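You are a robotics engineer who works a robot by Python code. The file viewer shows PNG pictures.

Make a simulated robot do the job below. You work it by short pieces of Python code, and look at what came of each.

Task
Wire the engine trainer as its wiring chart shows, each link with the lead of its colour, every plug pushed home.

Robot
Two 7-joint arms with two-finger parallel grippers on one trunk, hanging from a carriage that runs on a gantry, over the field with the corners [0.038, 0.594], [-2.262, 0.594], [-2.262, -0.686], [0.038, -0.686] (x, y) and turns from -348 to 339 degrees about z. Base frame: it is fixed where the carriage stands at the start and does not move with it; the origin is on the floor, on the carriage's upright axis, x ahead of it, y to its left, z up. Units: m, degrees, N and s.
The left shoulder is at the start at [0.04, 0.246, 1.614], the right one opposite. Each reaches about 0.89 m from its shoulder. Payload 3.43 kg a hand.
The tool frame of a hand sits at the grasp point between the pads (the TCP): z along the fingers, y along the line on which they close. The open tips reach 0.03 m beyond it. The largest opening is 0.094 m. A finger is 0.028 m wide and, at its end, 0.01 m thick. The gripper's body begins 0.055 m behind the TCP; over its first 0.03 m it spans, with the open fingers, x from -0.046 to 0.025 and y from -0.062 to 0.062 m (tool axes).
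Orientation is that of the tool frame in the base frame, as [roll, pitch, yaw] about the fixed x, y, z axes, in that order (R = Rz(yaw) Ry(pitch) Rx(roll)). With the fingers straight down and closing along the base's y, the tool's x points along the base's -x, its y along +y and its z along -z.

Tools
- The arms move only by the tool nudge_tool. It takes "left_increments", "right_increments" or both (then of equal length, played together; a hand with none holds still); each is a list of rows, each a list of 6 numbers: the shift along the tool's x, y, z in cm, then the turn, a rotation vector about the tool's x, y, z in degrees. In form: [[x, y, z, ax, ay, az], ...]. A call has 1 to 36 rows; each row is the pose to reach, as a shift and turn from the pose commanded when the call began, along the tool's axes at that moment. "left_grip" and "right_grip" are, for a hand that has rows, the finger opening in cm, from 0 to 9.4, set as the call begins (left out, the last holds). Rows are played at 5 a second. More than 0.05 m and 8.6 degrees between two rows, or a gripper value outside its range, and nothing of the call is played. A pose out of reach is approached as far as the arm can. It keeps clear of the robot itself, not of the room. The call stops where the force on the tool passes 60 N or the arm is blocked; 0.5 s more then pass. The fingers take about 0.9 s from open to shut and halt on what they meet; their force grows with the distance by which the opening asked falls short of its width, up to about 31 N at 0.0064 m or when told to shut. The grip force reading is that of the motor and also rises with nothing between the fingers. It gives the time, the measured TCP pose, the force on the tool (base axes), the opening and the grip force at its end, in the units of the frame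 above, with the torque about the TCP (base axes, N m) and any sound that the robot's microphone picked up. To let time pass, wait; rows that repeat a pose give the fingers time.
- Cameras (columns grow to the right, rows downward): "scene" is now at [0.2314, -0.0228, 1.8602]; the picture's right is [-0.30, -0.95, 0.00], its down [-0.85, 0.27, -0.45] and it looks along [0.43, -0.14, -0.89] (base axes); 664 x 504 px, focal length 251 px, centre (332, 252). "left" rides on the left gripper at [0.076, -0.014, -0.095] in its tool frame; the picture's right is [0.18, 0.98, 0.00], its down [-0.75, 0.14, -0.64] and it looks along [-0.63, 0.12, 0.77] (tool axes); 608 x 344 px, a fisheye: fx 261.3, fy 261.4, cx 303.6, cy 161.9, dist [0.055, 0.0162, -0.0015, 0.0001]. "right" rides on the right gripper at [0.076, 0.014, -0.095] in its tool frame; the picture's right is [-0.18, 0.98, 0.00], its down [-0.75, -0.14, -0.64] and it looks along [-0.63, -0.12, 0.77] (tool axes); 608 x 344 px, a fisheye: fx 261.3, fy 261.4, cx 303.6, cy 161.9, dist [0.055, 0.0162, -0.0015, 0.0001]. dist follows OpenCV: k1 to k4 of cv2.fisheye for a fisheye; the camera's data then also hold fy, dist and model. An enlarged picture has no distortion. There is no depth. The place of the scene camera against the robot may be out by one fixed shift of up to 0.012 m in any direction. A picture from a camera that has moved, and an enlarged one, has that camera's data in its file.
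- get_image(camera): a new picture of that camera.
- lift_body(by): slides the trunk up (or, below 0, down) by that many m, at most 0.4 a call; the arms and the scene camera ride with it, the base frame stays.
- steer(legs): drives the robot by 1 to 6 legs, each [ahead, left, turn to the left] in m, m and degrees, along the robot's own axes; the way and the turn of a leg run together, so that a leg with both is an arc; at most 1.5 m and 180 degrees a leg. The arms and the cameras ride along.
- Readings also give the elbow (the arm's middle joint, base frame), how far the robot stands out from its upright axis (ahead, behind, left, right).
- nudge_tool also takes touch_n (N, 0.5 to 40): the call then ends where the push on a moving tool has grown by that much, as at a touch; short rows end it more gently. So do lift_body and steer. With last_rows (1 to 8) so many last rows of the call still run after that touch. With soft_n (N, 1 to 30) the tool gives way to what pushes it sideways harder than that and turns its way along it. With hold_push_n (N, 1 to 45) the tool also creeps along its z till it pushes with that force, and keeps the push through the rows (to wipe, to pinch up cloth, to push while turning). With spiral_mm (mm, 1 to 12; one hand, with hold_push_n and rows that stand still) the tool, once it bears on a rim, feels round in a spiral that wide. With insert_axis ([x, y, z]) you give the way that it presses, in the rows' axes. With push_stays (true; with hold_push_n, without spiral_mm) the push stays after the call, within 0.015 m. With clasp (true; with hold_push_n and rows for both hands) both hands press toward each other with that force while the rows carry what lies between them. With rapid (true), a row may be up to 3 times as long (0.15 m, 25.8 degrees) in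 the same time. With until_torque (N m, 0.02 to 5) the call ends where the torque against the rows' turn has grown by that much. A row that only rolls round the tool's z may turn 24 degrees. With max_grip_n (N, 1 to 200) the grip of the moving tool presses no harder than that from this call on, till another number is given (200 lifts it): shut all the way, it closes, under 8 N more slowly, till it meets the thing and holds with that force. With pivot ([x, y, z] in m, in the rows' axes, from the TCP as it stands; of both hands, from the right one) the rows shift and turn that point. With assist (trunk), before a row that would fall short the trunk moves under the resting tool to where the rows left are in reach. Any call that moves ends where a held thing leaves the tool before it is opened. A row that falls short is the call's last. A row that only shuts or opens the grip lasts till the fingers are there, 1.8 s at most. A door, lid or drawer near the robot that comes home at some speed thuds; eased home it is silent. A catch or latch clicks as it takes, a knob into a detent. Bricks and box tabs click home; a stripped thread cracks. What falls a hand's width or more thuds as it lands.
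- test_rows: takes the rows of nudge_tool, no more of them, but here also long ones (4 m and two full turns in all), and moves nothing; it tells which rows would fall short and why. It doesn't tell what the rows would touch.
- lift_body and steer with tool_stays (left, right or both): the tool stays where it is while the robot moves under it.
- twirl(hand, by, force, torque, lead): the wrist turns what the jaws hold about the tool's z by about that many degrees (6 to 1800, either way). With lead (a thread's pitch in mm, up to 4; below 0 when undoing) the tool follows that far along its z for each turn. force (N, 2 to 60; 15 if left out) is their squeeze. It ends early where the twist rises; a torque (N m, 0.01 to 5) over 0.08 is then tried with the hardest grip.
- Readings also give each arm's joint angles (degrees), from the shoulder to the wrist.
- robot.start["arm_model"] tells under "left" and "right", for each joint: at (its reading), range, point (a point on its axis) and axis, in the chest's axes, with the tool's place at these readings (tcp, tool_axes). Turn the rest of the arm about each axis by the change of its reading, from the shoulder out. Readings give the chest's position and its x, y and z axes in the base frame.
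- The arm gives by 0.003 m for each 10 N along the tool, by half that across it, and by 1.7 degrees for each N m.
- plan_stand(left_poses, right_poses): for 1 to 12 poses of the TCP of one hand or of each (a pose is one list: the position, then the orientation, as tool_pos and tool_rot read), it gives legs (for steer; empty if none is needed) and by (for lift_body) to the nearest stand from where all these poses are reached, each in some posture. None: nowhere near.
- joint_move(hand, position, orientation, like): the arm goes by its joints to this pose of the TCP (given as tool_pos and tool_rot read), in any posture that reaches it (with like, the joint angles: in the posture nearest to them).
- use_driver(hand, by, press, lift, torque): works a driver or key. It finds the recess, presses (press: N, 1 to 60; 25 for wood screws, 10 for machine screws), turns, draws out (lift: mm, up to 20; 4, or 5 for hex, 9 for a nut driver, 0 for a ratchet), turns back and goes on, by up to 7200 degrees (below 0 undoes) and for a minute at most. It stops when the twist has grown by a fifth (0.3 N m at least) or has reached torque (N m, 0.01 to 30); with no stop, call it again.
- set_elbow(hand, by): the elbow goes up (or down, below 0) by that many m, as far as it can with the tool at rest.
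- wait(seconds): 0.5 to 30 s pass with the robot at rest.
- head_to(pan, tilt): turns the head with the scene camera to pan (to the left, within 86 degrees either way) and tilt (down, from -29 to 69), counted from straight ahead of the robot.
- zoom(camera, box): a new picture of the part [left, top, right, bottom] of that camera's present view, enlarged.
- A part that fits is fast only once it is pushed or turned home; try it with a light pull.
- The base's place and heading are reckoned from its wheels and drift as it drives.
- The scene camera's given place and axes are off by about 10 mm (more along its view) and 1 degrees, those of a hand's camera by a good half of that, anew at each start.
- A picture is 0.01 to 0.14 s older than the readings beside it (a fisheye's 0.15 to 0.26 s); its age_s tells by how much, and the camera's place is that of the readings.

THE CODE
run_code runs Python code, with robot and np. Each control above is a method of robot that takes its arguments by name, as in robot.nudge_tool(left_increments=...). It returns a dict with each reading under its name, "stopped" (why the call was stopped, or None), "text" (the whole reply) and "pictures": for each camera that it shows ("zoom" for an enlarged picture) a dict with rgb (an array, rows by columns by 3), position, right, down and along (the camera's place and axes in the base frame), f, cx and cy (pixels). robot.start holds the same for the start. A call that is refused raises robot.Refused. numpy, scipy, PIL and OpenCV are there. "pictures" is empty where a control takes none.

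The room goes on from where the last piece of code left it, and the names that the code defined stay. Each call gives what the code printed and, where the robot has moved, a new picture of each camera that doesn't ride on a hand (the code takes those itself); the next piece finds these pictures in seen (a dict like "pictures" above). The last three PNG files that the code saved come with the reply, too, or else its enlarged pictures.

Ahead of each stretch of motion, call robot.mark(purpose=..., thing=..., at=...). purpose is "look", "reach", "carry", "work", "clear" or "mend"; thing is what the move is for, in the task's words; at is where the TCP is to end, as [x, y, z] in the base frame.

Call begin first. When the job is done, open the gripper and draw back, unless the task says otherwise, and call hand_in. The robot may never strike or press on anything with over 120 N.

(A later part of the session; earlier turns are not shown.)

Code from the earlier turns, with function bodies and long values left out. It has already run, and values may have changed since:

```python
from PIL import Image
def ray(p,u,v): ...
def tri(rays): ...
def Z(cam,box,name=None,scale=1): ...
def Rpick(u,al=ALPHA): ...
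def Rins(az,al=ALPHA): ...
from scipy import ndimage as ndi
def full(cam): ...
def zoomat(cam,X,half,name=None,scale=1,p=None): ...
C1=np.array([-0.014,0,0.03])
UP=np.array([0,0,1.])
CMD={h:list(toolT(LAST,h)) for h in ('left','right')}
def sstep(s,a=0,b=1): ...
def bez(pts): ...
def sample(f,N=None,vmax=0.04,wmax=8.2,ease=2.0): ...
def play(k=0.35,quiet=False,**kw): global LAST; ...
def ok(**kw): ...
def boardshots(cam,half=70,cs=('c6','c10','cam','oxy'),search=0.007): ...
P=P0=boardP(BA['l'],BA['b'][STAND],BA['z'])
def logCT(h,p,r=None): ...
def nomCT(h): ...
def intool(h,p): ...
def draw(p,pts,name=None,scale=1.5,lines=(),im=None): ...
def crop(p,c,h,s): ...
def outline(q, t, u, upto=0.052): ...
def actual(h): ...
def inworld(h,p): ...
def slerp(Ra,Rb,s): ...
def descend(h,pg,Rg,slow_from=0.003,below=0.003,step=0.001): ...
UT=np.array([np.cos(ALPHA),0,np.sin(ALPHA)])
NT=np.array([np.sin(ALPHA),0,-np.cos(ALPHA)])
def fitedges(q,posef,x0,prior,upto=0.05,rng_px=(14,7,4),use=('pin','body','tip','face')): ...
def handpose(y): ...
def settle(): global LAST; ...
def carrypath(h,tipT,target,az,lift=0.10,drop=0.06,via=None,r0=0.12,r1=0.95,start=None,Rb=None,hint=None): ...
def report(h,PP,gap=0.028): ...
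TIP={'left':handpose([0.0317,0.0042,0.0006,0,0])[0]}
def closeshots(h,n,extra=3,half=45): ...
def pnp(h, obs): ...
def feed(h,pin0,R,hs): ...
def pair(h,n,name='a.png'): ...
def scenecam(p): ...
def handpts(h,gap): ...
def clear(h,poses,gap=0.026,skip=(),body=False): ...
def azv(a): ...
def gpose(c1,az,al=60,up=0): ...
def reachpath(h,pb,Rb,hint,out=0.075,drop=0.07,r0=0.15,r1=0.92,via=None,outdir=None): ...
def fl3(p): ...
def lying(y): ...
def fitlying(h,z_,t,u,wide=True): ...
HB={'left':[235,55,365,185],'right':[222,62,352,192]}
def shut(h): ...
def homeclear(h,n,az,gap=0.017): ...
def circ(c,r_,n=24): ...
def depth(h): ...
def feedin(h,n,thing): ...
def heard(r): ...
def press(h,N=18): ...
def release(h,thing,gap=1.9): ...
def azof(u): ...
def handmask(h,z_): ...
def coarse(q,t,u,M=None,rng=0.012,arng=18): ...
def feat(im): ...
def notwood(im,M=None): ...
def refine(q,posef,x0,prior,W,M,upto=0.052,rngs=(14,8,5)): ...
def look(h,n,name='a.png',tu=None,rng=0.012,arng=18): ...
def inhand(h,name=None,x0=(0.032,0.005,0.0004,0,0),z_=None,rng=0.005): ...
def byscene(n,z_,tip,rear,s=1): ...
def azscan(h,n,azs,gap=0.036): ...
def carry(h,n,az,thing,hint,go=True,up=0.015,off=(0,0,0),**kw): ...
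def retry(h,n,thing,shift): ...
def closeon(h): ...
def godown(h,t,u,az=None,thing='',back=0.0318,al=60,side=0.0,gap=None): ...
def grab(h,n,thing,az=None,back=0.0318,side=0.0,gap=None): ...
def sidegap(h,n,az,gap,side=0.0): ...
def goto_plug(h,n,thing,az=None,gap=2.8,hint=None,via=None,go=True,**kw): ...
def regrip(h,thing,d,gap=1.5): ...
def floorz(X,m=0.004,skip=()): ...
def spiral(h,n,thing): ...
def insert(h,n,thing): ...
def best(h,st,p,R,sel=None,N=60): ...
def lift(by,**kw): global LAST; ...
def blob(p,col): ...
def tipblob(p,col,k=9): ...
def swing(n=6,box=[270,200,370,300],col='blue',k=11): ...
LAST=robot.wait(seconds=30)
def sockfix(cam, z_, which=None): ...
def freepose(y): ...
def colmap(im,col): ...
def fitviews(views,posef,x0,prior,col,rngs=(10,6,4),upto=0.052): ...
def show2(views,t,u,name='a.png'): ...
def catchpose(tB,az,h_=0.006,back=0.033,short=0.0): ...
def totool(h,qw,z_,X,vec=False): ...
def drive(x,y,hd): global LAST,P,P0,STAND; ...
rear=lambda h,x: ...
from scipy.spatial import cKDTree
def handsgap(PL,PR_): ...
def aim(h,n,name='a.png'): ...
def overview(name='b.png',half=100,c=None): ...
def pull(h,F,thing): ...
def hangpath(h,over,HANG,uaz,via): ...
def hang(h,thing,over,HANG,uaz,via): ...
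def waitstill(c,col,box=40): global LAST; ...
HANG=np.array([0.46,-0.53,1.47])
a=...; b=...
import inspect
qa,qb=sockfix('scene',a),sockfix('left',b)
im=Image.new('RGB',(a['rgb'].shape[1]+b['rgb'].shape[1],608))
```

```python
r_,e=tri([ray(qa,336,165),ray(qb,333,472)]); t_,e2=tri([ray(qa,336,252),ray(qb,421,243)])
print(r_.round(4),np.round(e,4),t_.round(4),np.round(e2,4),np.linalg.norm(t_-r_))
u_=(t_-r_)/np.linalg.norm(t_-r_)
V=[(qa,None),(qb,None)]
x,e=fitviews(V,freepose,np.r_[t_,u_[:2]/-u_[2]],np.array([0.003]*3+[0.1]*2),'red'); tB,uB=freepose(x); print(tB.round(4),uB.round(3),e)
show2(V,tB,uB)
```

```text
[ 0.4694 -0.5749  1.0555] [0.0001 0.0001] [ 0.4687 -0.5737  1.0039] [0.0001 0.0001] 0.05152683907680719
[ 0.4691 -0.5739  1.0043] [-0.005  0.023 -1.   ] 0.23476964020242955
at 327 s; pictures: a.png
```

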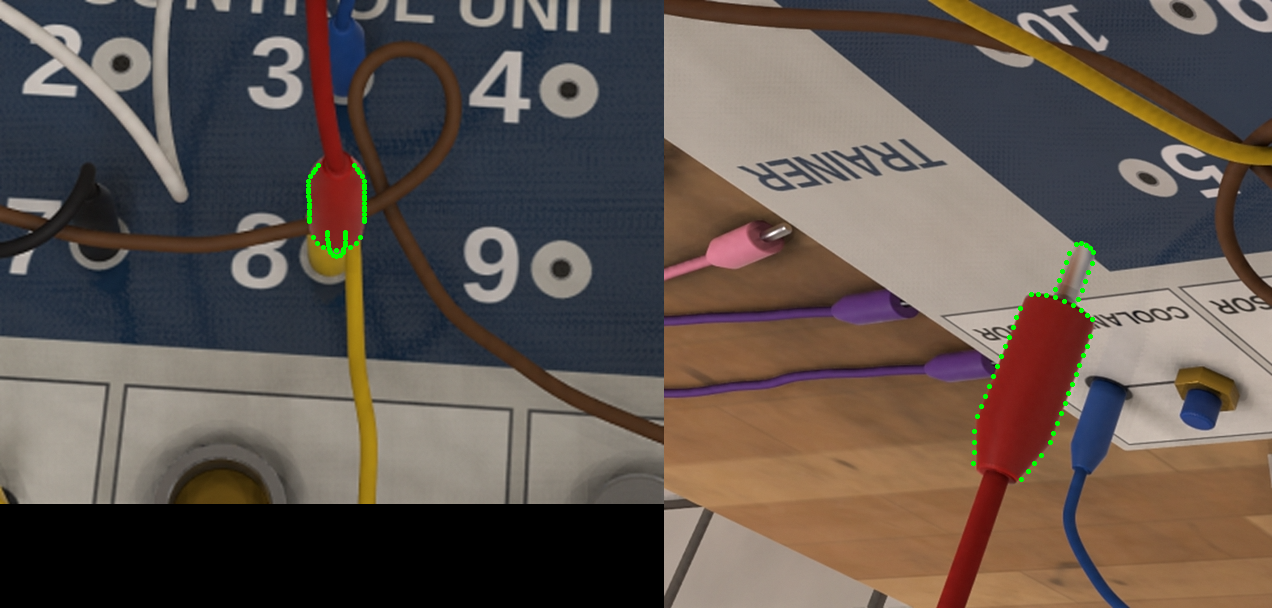

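```python
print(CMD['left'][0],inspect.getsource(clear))
az=155; pb,Rb=catchpose(tB,az,short=0.028); pa,Ra=CMD['left']
B_=bez([pa,(pa+pb)/2+UP*0.02+azv(az)*0.01,pb+azv(az)*0.03+UP*0.01,pb])
PP=sample(lambda s:(B_(s),slerp(Ra,Rb,s)),vmax=0.035)
print(np.array([p for p,R in PP]).round(3))
if report('left',PP,0.032):
    print(handsgap(PP,[CMD['right']]*len(PP)))
    robot.mark(purpose='reach',thing='red lead, free plug',at=fl3(pb))
    r=play(left=PP,left_grip=3.2,k=0.6); settle()
    a=zoomat('scene',tB+UP*0.025,22); b=Z('left',[225,20,405,200])
    im=Image.new('RGB',(a['rgb'].shape[1]+b['rgb'].shape[1],608)); im.paste(Image.fromarray(a['rgb']),(0,0)); im.paste(Image.fromarray(b['rgb']),(a['rgb'].shape[1],0)); im.save('a.png')
```

```text
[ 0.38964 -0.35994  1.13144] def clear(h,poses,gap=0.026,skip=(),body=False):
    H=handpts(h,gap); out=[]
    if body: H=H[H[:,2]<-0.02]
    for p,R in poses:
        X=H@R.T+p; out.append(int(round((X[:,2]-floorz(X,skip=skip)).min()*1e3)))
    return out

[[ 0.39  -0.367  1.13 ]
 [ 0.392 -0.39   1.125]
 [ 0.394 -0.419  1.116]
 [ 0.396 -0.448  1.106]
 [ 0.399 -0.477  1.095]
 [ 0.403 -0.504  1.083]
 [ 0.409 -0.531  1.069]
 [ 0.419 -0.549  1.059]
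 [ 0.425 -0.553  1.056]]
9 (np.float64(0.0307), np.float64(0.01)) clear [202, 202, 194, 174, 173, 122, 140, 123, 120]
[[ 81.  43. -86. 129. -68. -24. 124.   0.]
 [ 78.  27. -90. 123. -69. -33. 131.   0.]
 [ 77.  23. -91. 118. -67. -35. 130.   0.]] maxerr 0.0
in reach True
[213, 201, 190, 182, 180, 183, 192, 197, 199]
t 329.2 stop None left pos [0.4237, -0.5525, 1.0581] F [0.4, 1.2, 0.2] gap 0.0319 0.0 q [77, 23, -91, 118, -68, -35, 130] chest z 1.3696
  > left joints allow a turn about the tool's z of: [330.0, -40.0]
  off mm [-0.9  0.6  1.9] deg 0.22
at 330 s; pictures: scene, a.png
```

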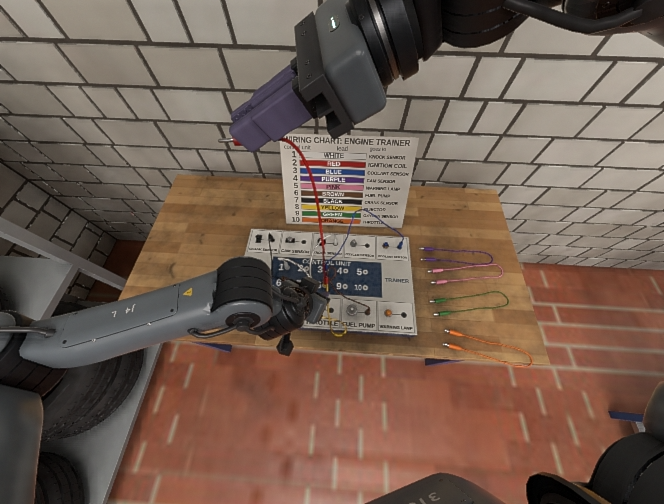

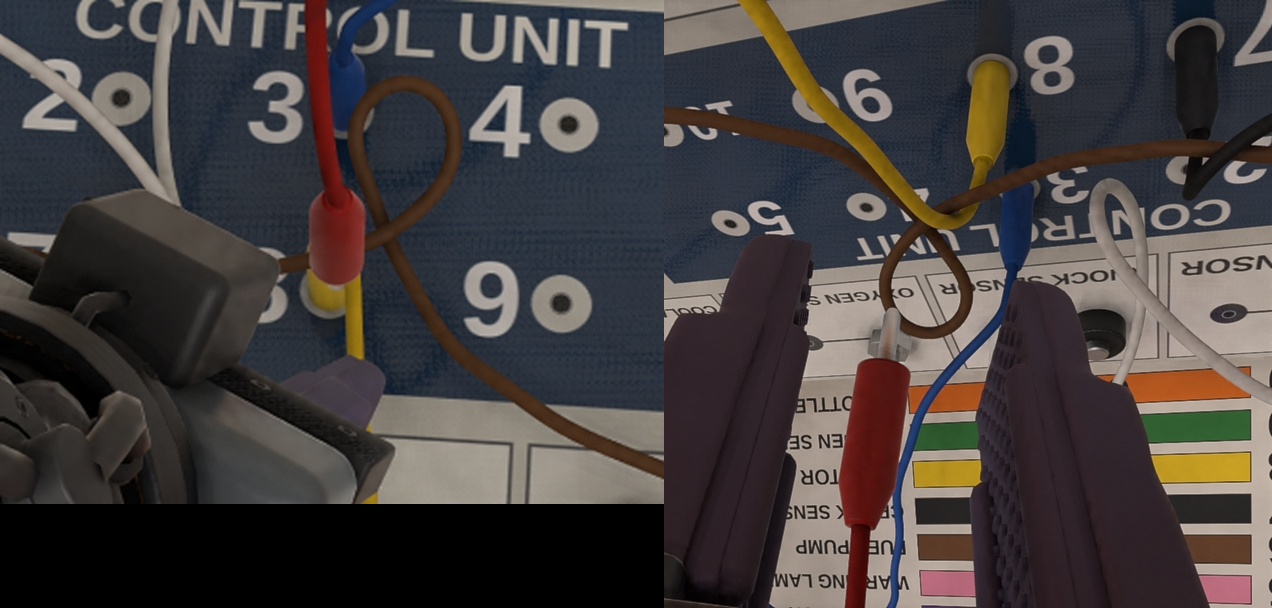

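```python
boardshots('left',45,cs=('c4','c5','c9','cam','oxy','c10')); boardshots('scene',55)
qa,qb=sockfix('scene',a),sockfix('left',b); V=[(qa,None),(qb,handmask('left',b))]
x,e=fitviews(V,freepose,np.r_[tB,uB[:2]/-uB[2]],np.array([0.002]*3+[0.05]*2),'red',rngs=(14,8,4)); t2,u2=freepose(x); print(t2.round(4),u2.round(3),e)
show2(V,t2,u2)
Xt=totool('left',qb,b,t2); want=handpose([0.033,0.006,0,0,0])[0]; dT=Xt-want; print(Xt.round(4),want.round(4),'shift UT,NT,y',(np.array([dT@UT,dT@NT,dT[1]])*1e3).round(1))
```

```text
left {'c4': [-2.3, 1.3], 'c5': [-2.3, 1.8], 'cam': [-3.2, 0.1]}
scene {'cam': [1.8, -1.5], 'c2': [1.9, -1.3], 'c4': [1.8, -1.4], 'c9': [1.7, -1.4], 'oxy': [1.7, -1.5], 'c5': [1.7, -1.3], 'c10': [1.8, -1.3], 'thr': [1.8, -1.5], 'warn': [1.5, -1.2]}
[ 0.4687 -0.5735  1.0039] [-0.035  0.032 -0.999] 0.28125497194957244
[-0.0165 -0.0003  0.0708] [0.0077 0.     0.0556] shift UT,NT,y [  1.1 -28.6  -0.3]
at 330 s; pictures: a.png
```

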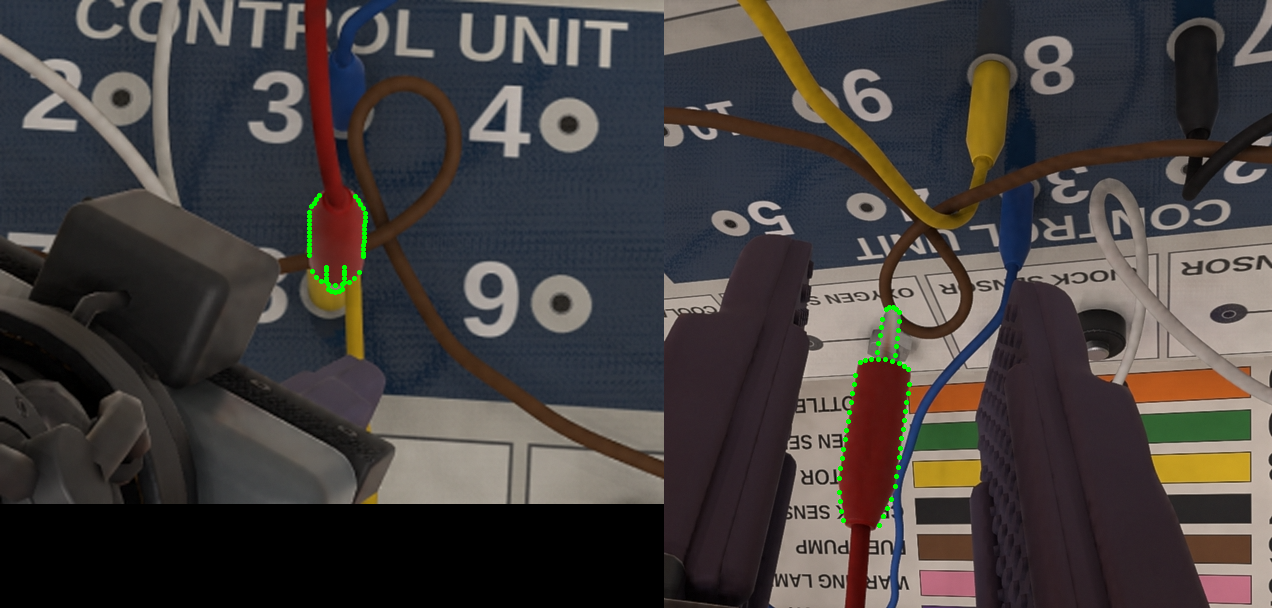

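```python
h='left'; p0,R0=CMD[h]; p1=p0+R0@dT
robot.mark(purpose='reach',thing='red lead, free plug',at=fl3(p1))
r=play(left=[(p0+(p1-p0)*s,R0) for s in (0.25,0.65,0.92,1)],k=0.6); settle()
b=Z(h,HB[h]); qw=inworld(h,b)
x,e=fitviews([(qw,handmask(h,b))],freepose,np.r_[t2+(qw['position']-qw['position']),u2[:2]/-u2[2]],np.array([0.001]*3+[0.03]*2),'red',rngs=(16,8,4),upto=0.035); t3,u3=freepose(x)
Xt=totool(h,qw,b,t3); y=np.array([(Xt-C1)@UT,(Xt-C1)@NT,Xt[1]]); print((y*1e3).round(1),e)
show2([(qw,None)],t3,u3)
```

```text
t 330.7 stop None left pos [0.4494, -0.5639, 1.0571] F [-0.3, 0.1, -0.5] gap 0.0319 0.0 q [77, 19, -90, 113, -66, -33, 128] chest z 1.3696
  > left joints allow a turn about the tool's z of: [330.0, -50.0]
  off mm [-0.5  1.2  0.9] deg 0.1
[33.5  5.4 -1. ] 0.3532074000950337
at 331 s; pictures: scene, a.png
```

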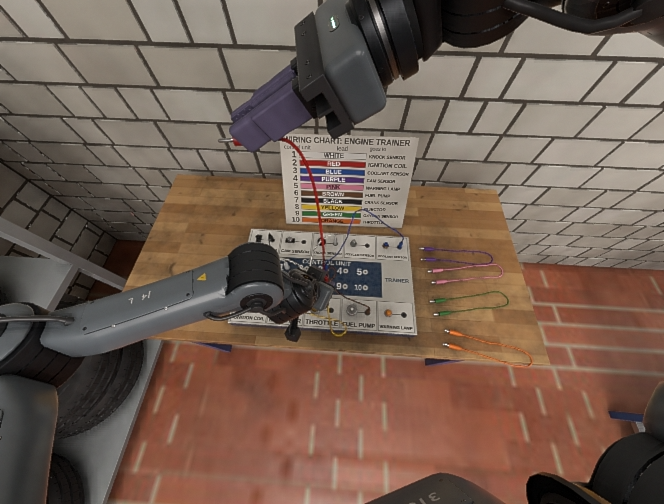

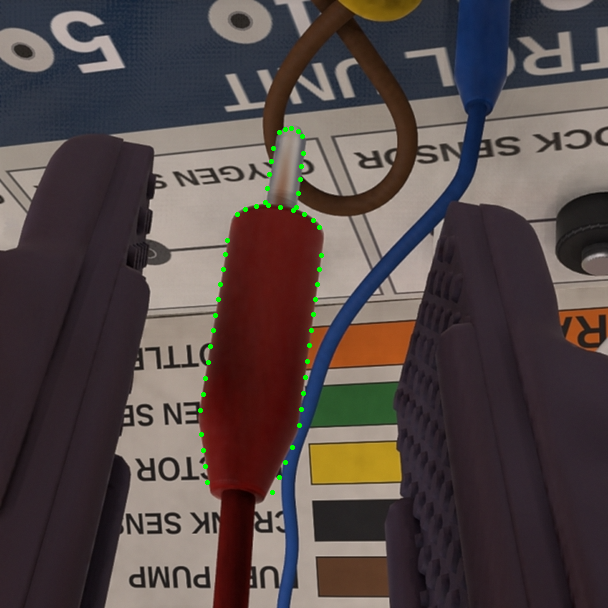

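```python
robot.mark(purpose='reach',thing='red lead, free plug',at=fl3(CMD[h][0]))
r=play(left=[tuple(CMD[h])]*3,left_grip=0,k=0.5,quiet=True); print(r['left_finger_gap'],r['left_grasp_force'],r['left_wrist_force'])
b=Z(h,HB[h]); inhand(h,'b.png',x0=(y[0],y[1],0,0,0),z_=b,rng=0.002)
zoomat('scene',np.array([0.52,-0.5,0.92]),60,'a.png',1.4)
```

```text
0.0101 31.4 [0.5, 0.2, -0.3]
in hand [33.8  5.4 -0.6] score 1.92
at 333 s; pictures: scene, b.png, a.png
```

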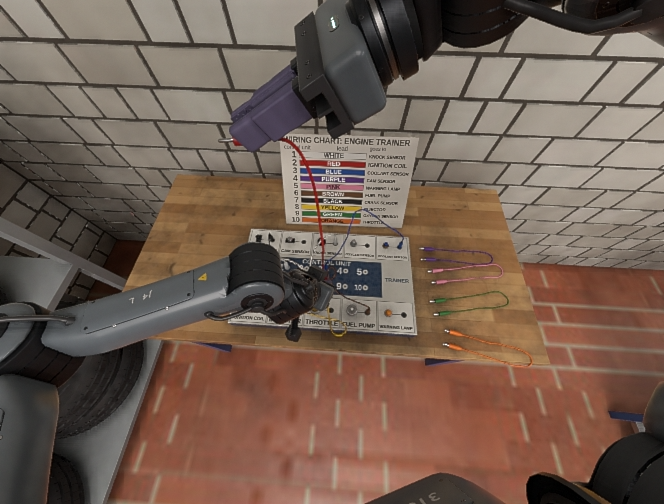

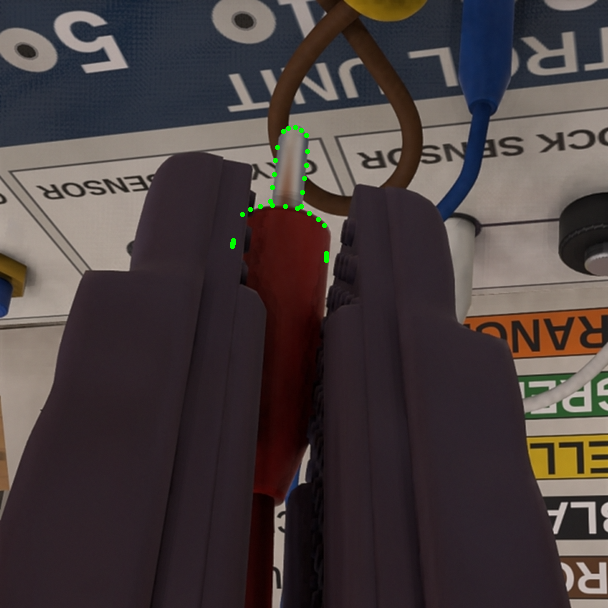

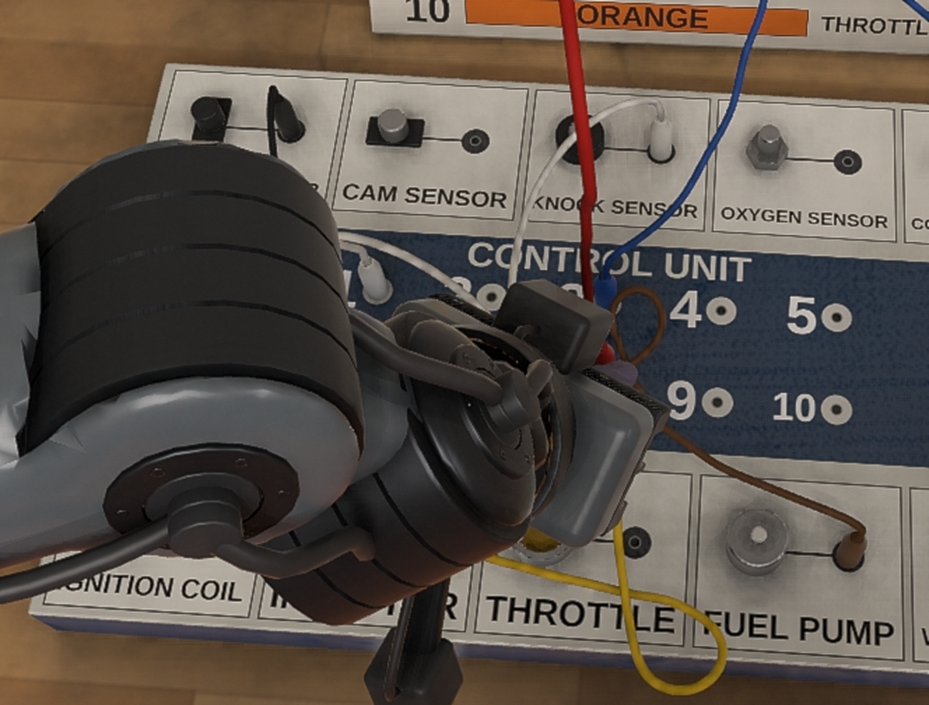

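```python
print([(az,homeclear('left','ign',az)) for az in (155,165,175,185,200)])
print([(az,homeclear('right','c2',az)) for az in (200,220,235,250,265,280,300,320)])
def pairplan(nL,azL,nR,azR,upL=0.015,upR=0.12,offL=(0,0,0),offR=(0,0,0),kL={},kR={},N=None):
    fL_,phL=carrypath('left',TIP['left'],P[nL]+UP*upL+np.array(offL),azL,**{**dict(hint=0,lift=0.03,drop=0.12,r0=0.1,r1=0.9),**kL})
    fR_,phR=carrypath('right',TIP['right'],P[nR]+UP*upR+np.array(offR),azR,**{**dict(hint=160,lift=-0.12,drop=0.2,r0=0.05,r1=0.8),**kR})
    N=N or max(len(sample(fL_,vmax=0.035)),len(sample(fR_,vmax=0.035)))
    PL,PR_=sample(fL_,N,vmax=0.035,ease=4),sample(fR_,N,vmax=0.035,ease=2)
    print('roll',round(phL),round(phR),'N',N); o=report('left',PL,0.012)&report('right',PR_,0.012)
    print('rears',[int(1e3*np.linalg.norm(rear('left',x)-rear('right',y))) for x,y in zip(PL,PR_)]); print('hands',handsgap(PL,PR_))
    o=o and ok(left=PL,right=PR_); print('both',o); return PL,PR_,o
print('rears now',np.linalg.norm(rear('left',CMD['left'])-rear('right',CMD['right'])))
PL,PR_,o=pairplan('ign',175,'c2',262,upR=0.15)
```

```text
[(155, (np.float64(-0.4), 'ign')), (165, (np.float64(2.3), 'ign')), (175, (np.float64(3.9), 'ign')), (185, (np.float64(3.8), 'ign')), (200, (np.float64(3.3), 'ign'))]
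[(200, (np.float64(1.9), 'c7 plug')), (220, (np.float64(2.2), 'c7 plug')), (235, (np.float64(6.4), 'c3 plug')), (250, (np.float64(7.4), 'c3 plug')), (265, (np.float64(10.8), 'c3 plug')), (280, (np.float64(10.0), 'c3 plug')), (300, (np.float64(4.5), 'c3 plug')), (320, (np.float64(16.3), 'c3 plug'))]
rears now 0.39507737000183246
roll -17 193 N 30
30 (np.float64(0.0099), np.float64(1.09)) clear [135, 138, 137, 131, 133, 134, 134, 120, 111, 101, 99, 97, 94, 112, 108, 104, 106, 101, 95, 105, 98, 90, 82, 73, 64, 54, 46, 40, 36, 35]
[[ 78.  31. -89. 120. -69. -33. 132.   0.]
 [ 72.  45. -92. 121. -59. -38. 125.   0.]
 [ 66.  47. -96. 115. -44. -40. 112.   0.]] maxerr 0.0
in reach True
30 (np.float64(0.0344), np.float64(8.05)) clear [541, 524, 510, 497, 485, 475, 466, 458, 450, 442, 433, 425, 387, 378, 369, 359, 357, 346, 337, 327, 313, 303, 290, 292, 296, 271, 237, 203, 177, 169]
[[110.  47. -84. 116. -52.  19.  -5.   0.]
 [103.  39. -85. 109. -64.  10.  67.   0.]
 [ 86.  36. -93. 100. -56.  -5.  91.   0.]] maxerr 0.0
in reach True
rears [385, 363, 345, 330, 318, 309, 302, 296, 291, 288, 285, 283, 282, 281, 281, 281, 282, 283, 284, 285, 286, 287, 287, 287, 283, 275, 260, 242, 229, 224]
hands [185, 164, 148, 135, 125, 118, 112, 109, 107, 108, 110, 113, 117, 122, 126, 131, 137, 143, 149, 155, 162, 168, 175, 182, 186, 187, 181, 172, 165, 163]
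both True
at 333 s; pictures: scene
```

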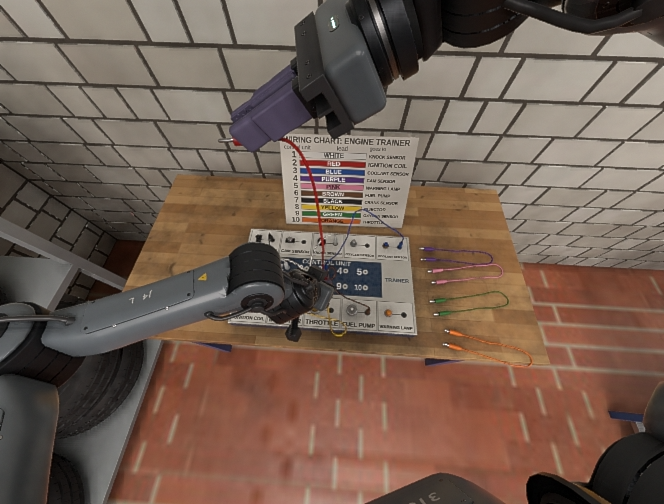

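```python
PL,PR_,o=pairplan('ign',178,'c2',265,upR=0.15,kL=dict(lift=0.06,drop=0.17))
if o:
    robot.mark(purpose='carry',thing='red lead to ignition coil and socket 2',at=fl3(PL[-1][0]))
    r=play(left=PL,right=PR_); settle(); print(aim('left','ign'))
    overview('b.png',70,c=(0.52,-0.5,0.92))
```

```text
roll -20 191 N 30
30 (np.float64(0.0114), np.float64(1.43)) clear [135, 139, 141, 149, 147, 153, 156, 154, 138, 129, 128, 126, 123, 140, 135, 129, 129, 122, 130, 121, 112, 101, 91, 80, 69, 57, 48, 40, 36, 35]
[[ 81.  31. -87. 121. -74. -30. 138.   0.]
 [ 74.  44. -90. 122. -63. -38. 132.   0.]
 [ 65.  46. -95. 115. -46. -43. 116.   0.]] maxerr 0.0
in reach True
30 (np.float64(0.034), np.float64(7.97)) clear [541, 525, 510, 497, 485, 475, 466, 458, 450, 442, 433, 425, 386, 377, 368, 359, 357, 346, 336, 327, 313, 302, 297, 291, 296, 270, 237, 203, 177, 169]
[[110.  47. -84. 115. -52.  20.  -6.   0.]
 [103.  39. -85. 108. -63.  11.  64.   0.]
 [ 86.  36. -93.  99. -56.  -3.  87.   0.]] maxerr 0.0
in reach True
rears [385, 363, 342, 322, 305, 291, 280, 271, 264, 260, 257, 255, 254, 255, 257, 259, 263, 266, 270, 274, 277, 280, 282, 282, 280, 272, 258, 242, 228, 224]
hands [185, 163, 144, 126, 111, 101, 94, 89, 87, 88, 91, 97, 104, 112, 120, 127, 133, 140, 147, 154, 161, 167, 174, 180, 184, 184, 179, 171, 164, 162]
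both True
t 339.1 stop None left pos [0.4128, -0.3772, 0.9595] F [-0.2, 0.8, 0.4] gap 0.0101 31.2 q [66, 46, -97, 115, -45, -42, 116] chest z 1.3714
  > left joints allow a turn about the tool's z of: [310.0, -60.0]
  > right joints allow a turn about the tool's z of: [90.0, -280.0]
  off mm [ 1.6 -0.3  2.3] deg 0.36
t 339.1 stop None right pos [0.5594, -0.5239, 1.0901] F [-0.2, 0.2, 0.0] gap 0.01 31.0 q [85, 36, -92, 99, -56, -4, 87] chest z 1.3714
  > left joints allow a turn about the tool's z of: [310.0, -60.0]
  > right joints allow a turn about the tool's z of: [90.0, -280.0]
  off mm [ 0.5  2.7 -1. ] deg 0.36
in hand [33.8  5.4 -0.2] score 1.61
seen ['ign', 'thr', 'c2'] pose fix [ 2.  -0.1 -0.3] [0.03 0.04 0.04] 0.23 tip-socket [ 2.7  0.3 15.5]
True
at 340 s; pictures: scene, a.png, b.png
```

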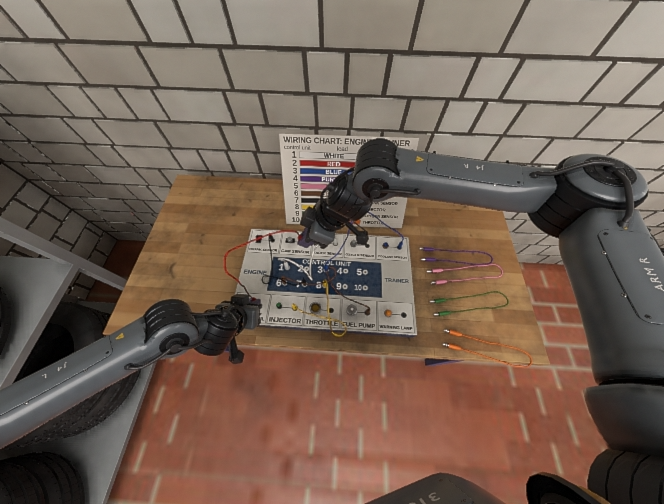

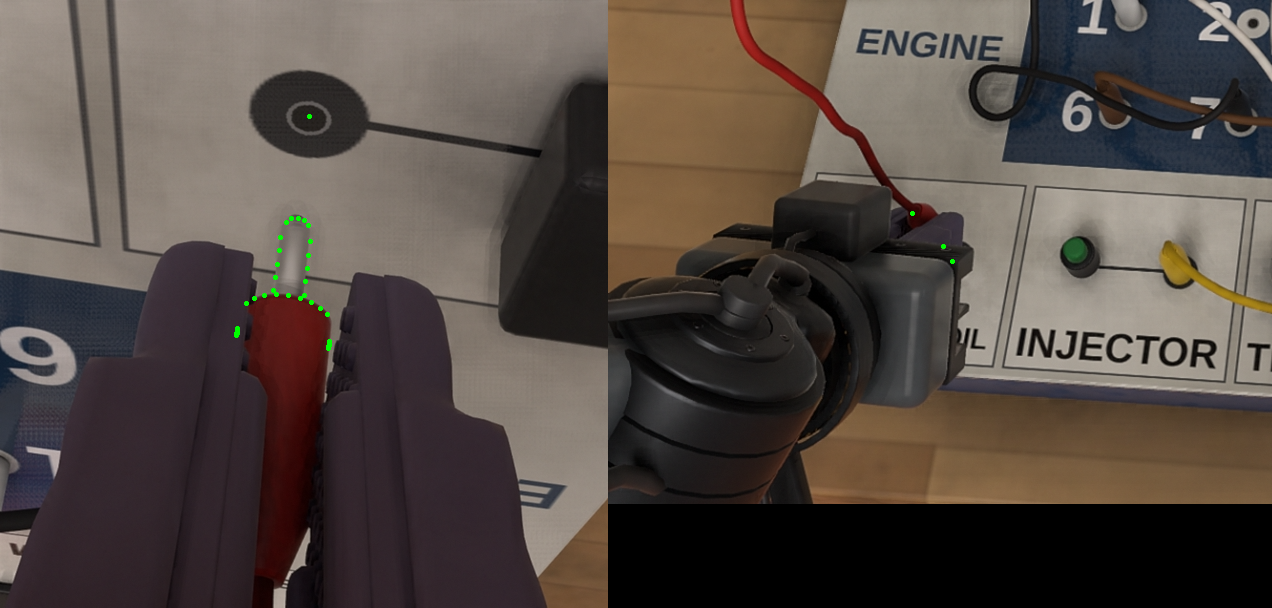

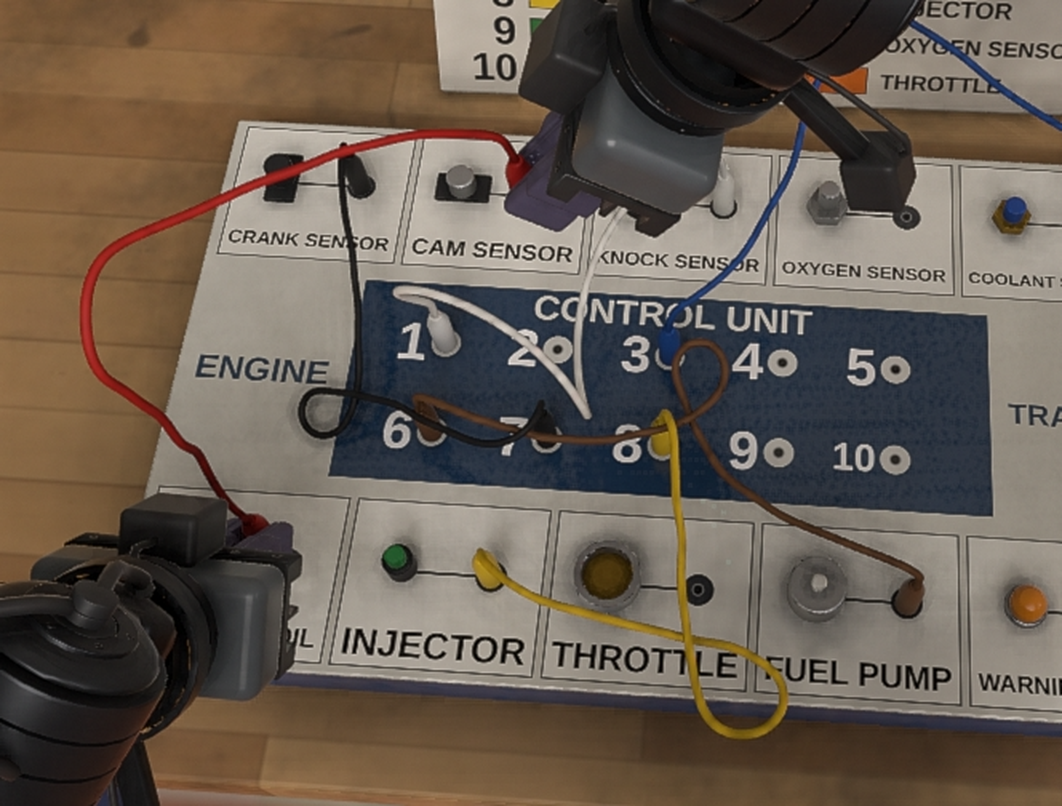

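```python
print(insert('left','ign','red plug, ignition coil socket'))
```

```text
fed 5.9 stop False F [2.7, -0.1, 2.0]
pressed 17.3 F [-0.6, 1.3, 17.1] ['heard: snap'] None
pulled: depth 17.1 F [3.8, -0.7, -0.7] []
pulled: depth 17.1 F [5.5, -0.1, -2.8] []
True
at 345 s; pictures: scene, a.png
```

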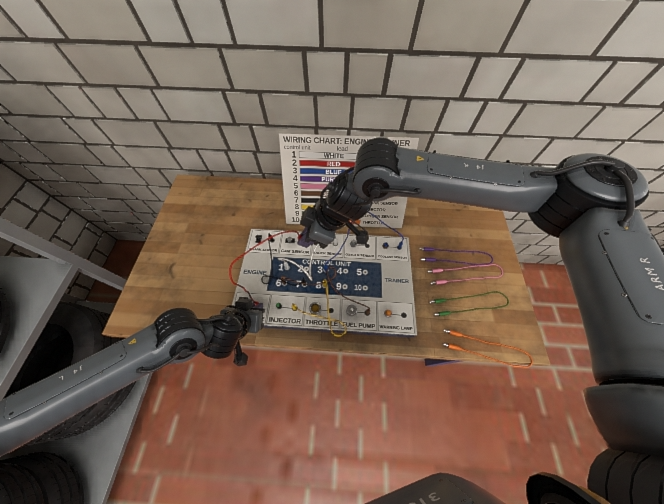

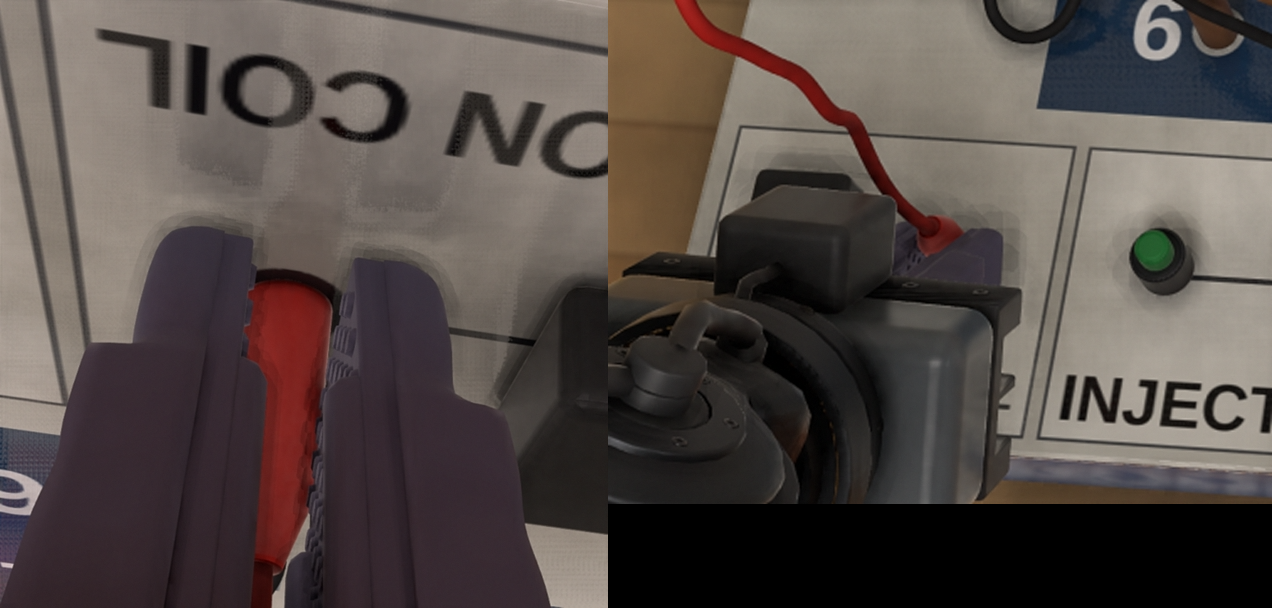

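```python
pR=full('right'); zR=zoomat('right',P['c2']+UP*0.03,75,p=pR); zS=zoomat('scene',P['c2']+UP*0.03,36); pL=full('left'); zL=zoomat('left',P['c2']+UP*0.04,75,p=pL)
qR,qS,qL=inworld('right',zR),sockfix('scene',zS),inworld('left',zL)
ax=[P['c2']+UP*z for z in np.arange(0,0.151,0.01)]
im=Image.new('RGB',(1880,608)); x_=0
for q in (qR,qS,qL): im.paste(draw(q,ax,scale=1),(x_,0)); x_+=q['rgb'].shape[1]
im.save('a.png'); print([q['rgb'].shape for q in (qR,qS,qL)])
```

```text
no fix for scene
[(608, 608, 3), (504, 664, 3), (608, 608, 3)]
at 345 s; pictures: a.png
```

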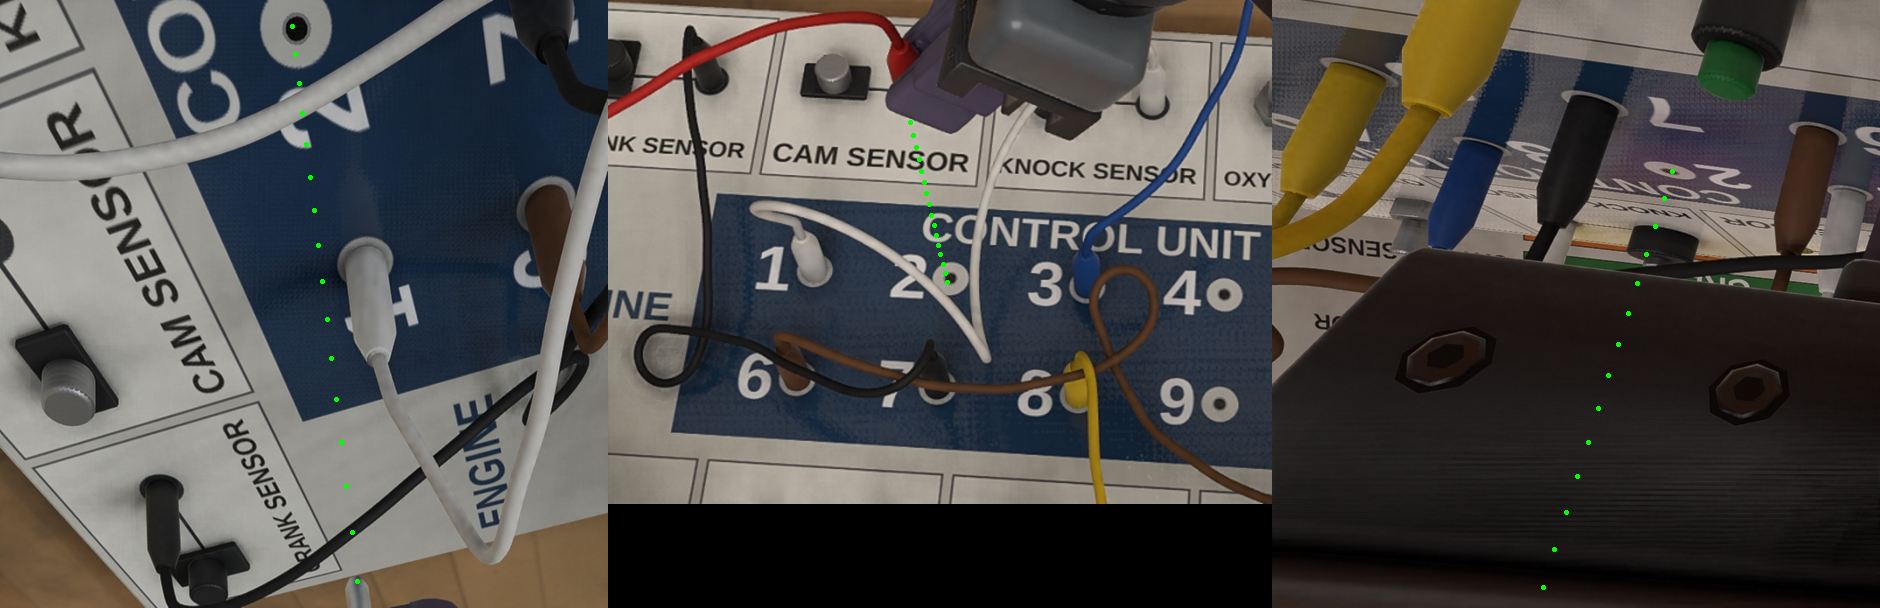

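```python
boardshots('scene',55)
qS=sockfix('scene',zS)
zR=zoomat('right',P['c2']+UP*0.03,130,'a.png',1.5,p=pR); qR=inworld('right',zR); print(zR['rgb'].shape)
Image.fromarray(zS['rgb']).resize((996,756),Image.LANCZOS).save('b.png')
```

```text
scene {'c2': [2.0, -1.4], 'c4': [1.9, -1.5], 'c9': [1.9, -1.4], 'oxy': [1.7, -1.5], 'c5': [1.8, -1.4], 'c10': [1.8, -1.3], 'warn': [1.6, -1.3]}
(608, 608, 3)
at 345 s; pictures: a.png, b.png
```

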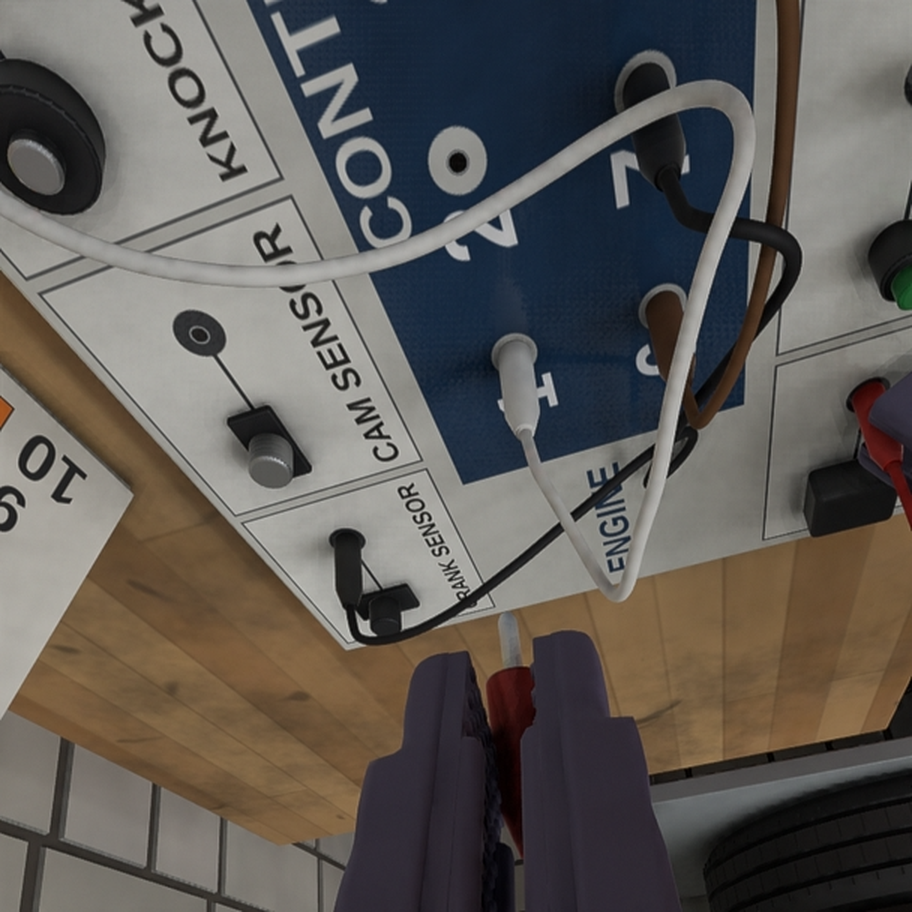

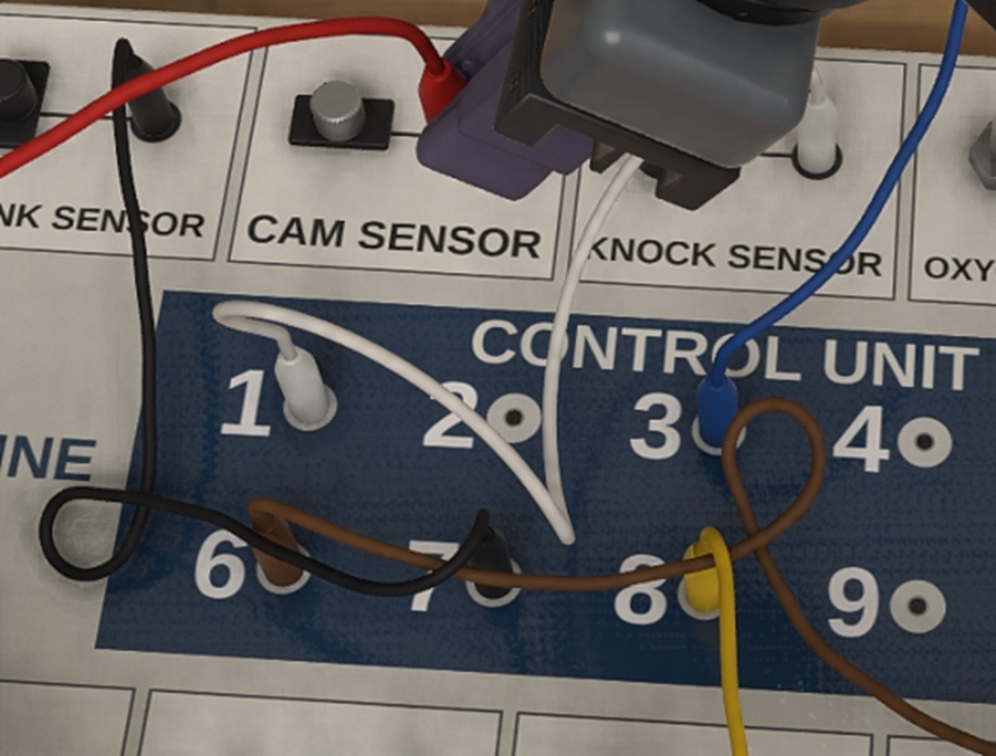

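```python
def dens(L,step=2.):
    L=np.array(L,float); d=np.r_[0,np.cumsum(np.linalg.norm(np.diff(L,axis=0),axis=1))]; s=np.arange(0,d[-1],step)
    return np.c_[np.interp(s,d,L[:,0]),np.interp(s,d,L[:,1])]
def trace(q1,L1,q2,L2,s1=1.5,s2=1.5):
    A=dens(L1,4)/s1; B2=dens(L2,4)/s2
    ra=[ray(q1,*p) for p in A]; rb=[ray(q2,*p) for p in B2]; o1,o2=ra[0][0],rb[0][0]
    D1=np.array([d for o,d in ra]); D2=np.array([d for o,d in rb]); Nn=np.cross(D1[:,None],D2[None]); C=np.abs(Nn@(o2-o1))/np.linalg.norm(Nn,axis=-1)
    n,m=C.shape; S=np.full((n+1,m+1),9.); S[0,:]=0; S[:,0]=0
    for i in range(n):
        for j in range(m): S[i+1,j+1]=C[i,j]+min(S[i,j],S[i,j+1]+0.0002 if i else 9,S[i+1,j]+0.0002 if j else 9) if (i or j) else C[0,0]
    S2=S[1:,1:].copy(); i,j=n-1,m-1; path=[]
    while i>0 and j>0:
        path.append((i,j)); k=np.argmin([S2[i-1,j-1],S2[i-1,j],S2[i,j-1]]); i,j=[(i-1,j-1),(i-1,j),(i,j-1)][k]
    return np.array([tri([ra[i],rb[j]])[0] for i,j in path[::-1] if C[i,j]<0.003])
def trace(q1,L1,q2,L2,s1=1.5,s2=1.5):
    A=dens(L1,4)/s1; B2=dens(L2,4)/s2
    ra=[ray(q1,*p) for p in A]; rb=[ray(q2,*p) for p in B2]; o1,o2=ra[0][0],rb[0][0]
    D1=np.array([d for o,d in ra]); D2=np.array([d for o,d in rb]); Nn=np.cross(D1[:,None],D2[None]); C=np.abs(Nn@(o2-o1))/np.linalg.norm(Nn,axis=-1)
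    n,m=C.shape; S=np.full((n+1,m+1),99.); S[0,0]=0
    for i in range(n):
        for j in range(m): S[i+1,j+1]=C[i,j]+min(S[i,j],S[i,j+1]+0.0002,S[i+1,j]+0.0002)
    i,j=n,m; path=[]
    while i>0 and j>0:
        path.append((i-1,j-1)); k=np.argmin([S[i-1,j-1],S[i-1,j],S[i,j-1]]); i,j=[(i-1,j-1),(i-1,j),(i,j-1)][k]
    return np.array([tri([ra[i],rb[j]])[0] for i,j in path[::-1] if C[i,j]<0.003])
W=trace(qR,[(526,435),(540,480),(575,535),(605,585),(620,597),(632,580),(655,490),(680,370),(700,280),(735,190),(745,130),(725,100),(690,93),(640,115),(560,165),(470,222),(380,258),(280,275),(180,268),(90,245),(0,203)],
        qS,[(290,352),(278,330),(240,325),(220,313),(240,306),(290,318),(360,345),(430,385),(490,435),(535,490),(568,540),(556,500),(549,420),(555,340),(575,265),(600,210),(632,165)])
print(((W-P['c2'])[::8]*1e3).round().astype(int).tolist())
def cablegap(h,n,az,C_,zs=(0.09,0.06,0.03,0.0,-0.016),gap=0.012):
    R=Rins(az); H=np.r_[handpts(h,gap),[TIP[h]-UT*s for s in np.arange(0,0.09,0.005)]]; T=cKDTree(C_)
    return [int(1e3*T.query(H@R.T+P[n]+UP*z-R@TIP[h])[0].min()) for z in zs]
for az in (235,265,290,320,345): print(az,cablegap('right','c2',az,W),homeclear('right','c2',az))
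```

```text
[[-1, 61, 39], [-2, 61, 53], [-5, 62, 65], [-9, 65, 74], [-13, 68, 84], [-16, 68, 96], [-20, 59, 110], [-25, 49, 115], [-27, 40, 116], [-30, 32, 116], [-32, 24, 115], [-35, 17, 113], [-38, 10, 110], [-40, 5, 107], [-43, 0, 104], [-45, -4, 100], [-47, -8, 97], [-49, -11, 93], [-52, -14, 90], [-55, -18, 87], [-58, -21, 84], [-60, -23, 80], [-62, -25, 76], [-62, -27, 69], [-59, -27, 61], [-54, -25, 54], [-48, -23, 51], [-43, -21, 48], [-36, -20, 49], [-30, -18, 49], [-23, -17, 50], [-17, -17, 51], [-10, -17, 53], [-3, -17, 55], [4, -17, 56], [11, -19, 59], [18, -20, 62], [25, -22, 62], [32, -24, 64], [38, -26, 65], [44, -30, 67], [49, -34, 68]]
235 [19, 12, 3, 2, 3] (np.float64(6.4), 'c3 plug')
265 [24, 17, 2, 3, 2] (np.float64(10.8), 'c3 plug')
290 [27, 17, 3, 4, 1] (np.float64(7.6), 'c3 plug')
320 [33, 17, 0, 2, 1] (np.float64(16.3), 'c3 plug')
345 [33, 17, 0, 4, 4] (np.float64(28.7), 'c3 plug')
at 345 s; pictures: none, as the robot has not moved
```

```python
WAITL=(np.array([0.365,-0.385,1.14]),Rins(155))
fL_,ph=reachpath('left',*WAITL,0,out=0.075,drop=0.0,r0=0.3,r1=1.0)
pa,Ra=CMD['right']; ta=pa+Ra@TIP['right']; tg=P['c2']+UP*0.015; Rb=Rins(265)
B_=bez([ta,tg+[0,0.012,0.09],tg+[0,0.024,0.035],tg+[0,0.02,0.0],tg])
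fR_=lambda s:(B_(s)-Rb@TIP['right'],slerp(Ra,Rb,s))
N=11; PL,PR_=sample(fL_,N),sample(fR_,N,vmax=0.03,ease=3)
print(((np.array([p+R@TIP['right'] for p,R in PR_])-P['c2'])*1e3).round().tolist())
print(np.array([p for p,R in PL]).round(3).tolist())
o=report('left',PL,0.018)&report('right',PR_,0.012); print(handsgap(PL,PR_))
if o:
    release('left','red plug, ignition coil socket',1.7)
    robot.mark(purpose='carry',thing='red lead to socket 2',at=fl3(PR_[-1][0]))
    r=play(left=PL,right=PR_); settle(); print(aim('right','c2'))
    overview('b.png',70,c=(0.52,-0.5,0.92))
```

```text
[[0.0, 1.0, 147.0], [0.0, 4.0, 138.0], [0.0, 7.0, 123.0], [0.0, 11.0, 106.0], [0.0, 14.0, 88.0], [0.0, 16.0, 70.0], [0.0, 17.0, 52.0], [0.0, 16.0, 34.0], [0.0, 10.0, 20.0], [0.0, 3.0, 15.0], [-0.0, -0.0, 15.0]]
[[0.408, -0.378, 0.931], [0.397, -0.377, 0.947], [0.386, -0.377, 0.97], [0.378, -0.378, 0.994], [0.373, -0.379, 1.019], [0.369, -0.379, 1.044], [0.367, -0.381, 1.07], [0.366, -0.382, 1.096], [0.365, -0.384, 1.121], [0.365, -0.385, 1.138], [0.365, -0.385, 1.14]]
11 (np.float64(0.0256), np.float64(4.77)) clear [-23, 24, 47, 72, 97, 129, 154, 180, 206, 215, 218]
[[ 70.  51. -96. 125. -53. -44. 125.   0.]
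 [ 82.  55. -89. 135. -66. -26. 126.   0.]
 [ 87.  58. -85. 136. -67. -15. 119.   0.]] maxerr 0.0
in reach True
11 (np.float64(0.018), np.float64(0.02)) clear [165, 157, 142, 124, 107, 89, 71, 53, 39, 34, 34]
[[ 81.  33. -94.  96. -52.  -6.  84.   0.]
 [ 75.  31. -97.  89. -45.  -8.  78.   0.]
 [ 73.  32. -98.  89. -43.  -8.  76.   0.]] maxerr 0.0
in reach True
[171, 170, 170, 157, 153, 158, 151, 157, 174, 186, 189]
released 0.0172 [-0.1, 0.5, 0.0] []
t 349.1 stop None left pos [0.3659, -0.3839, 1.1419] F [-0.1, 0.4, 0.8] gap 0.0172 0.0 q [86, 58, -84, 136, -68, -14, 119] chest z 1.3702
  > left joints allow a turn about the tool's z of: [290.0, -50.0]
  > right joints allow a turn about the tool's z of: [130.0, -270.0]
  off mm [0.9 1.1 1.9] deg 0.54
t 349.1 stop None right pos [0.5579, -0.5283, 0.9558] F [-0.4, 0.5, -0.5] gap 0.01 30.8 q [72, 33, -97, 89, -43, -8, 75] chest z 1.3702
  > left joints allow a turn about the tool's z of: [290.0, -50.0]
  > right joints allow a turn about the tool's z of: [130.0, -270.0]
  off mm [-1.  -1.7 -0.3] deg 0.1
in hand [32.8  4.5 -0.2] score 1.41
seen ['c2'] pose fix [ 0.6 -1.9 -0.3] [-0.01 -0.   -0.  ] 0.26 tip-socket [ 0.2 -2.4 14.5]
True
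at 350 s; pictures: scene, a.png, b.png
```

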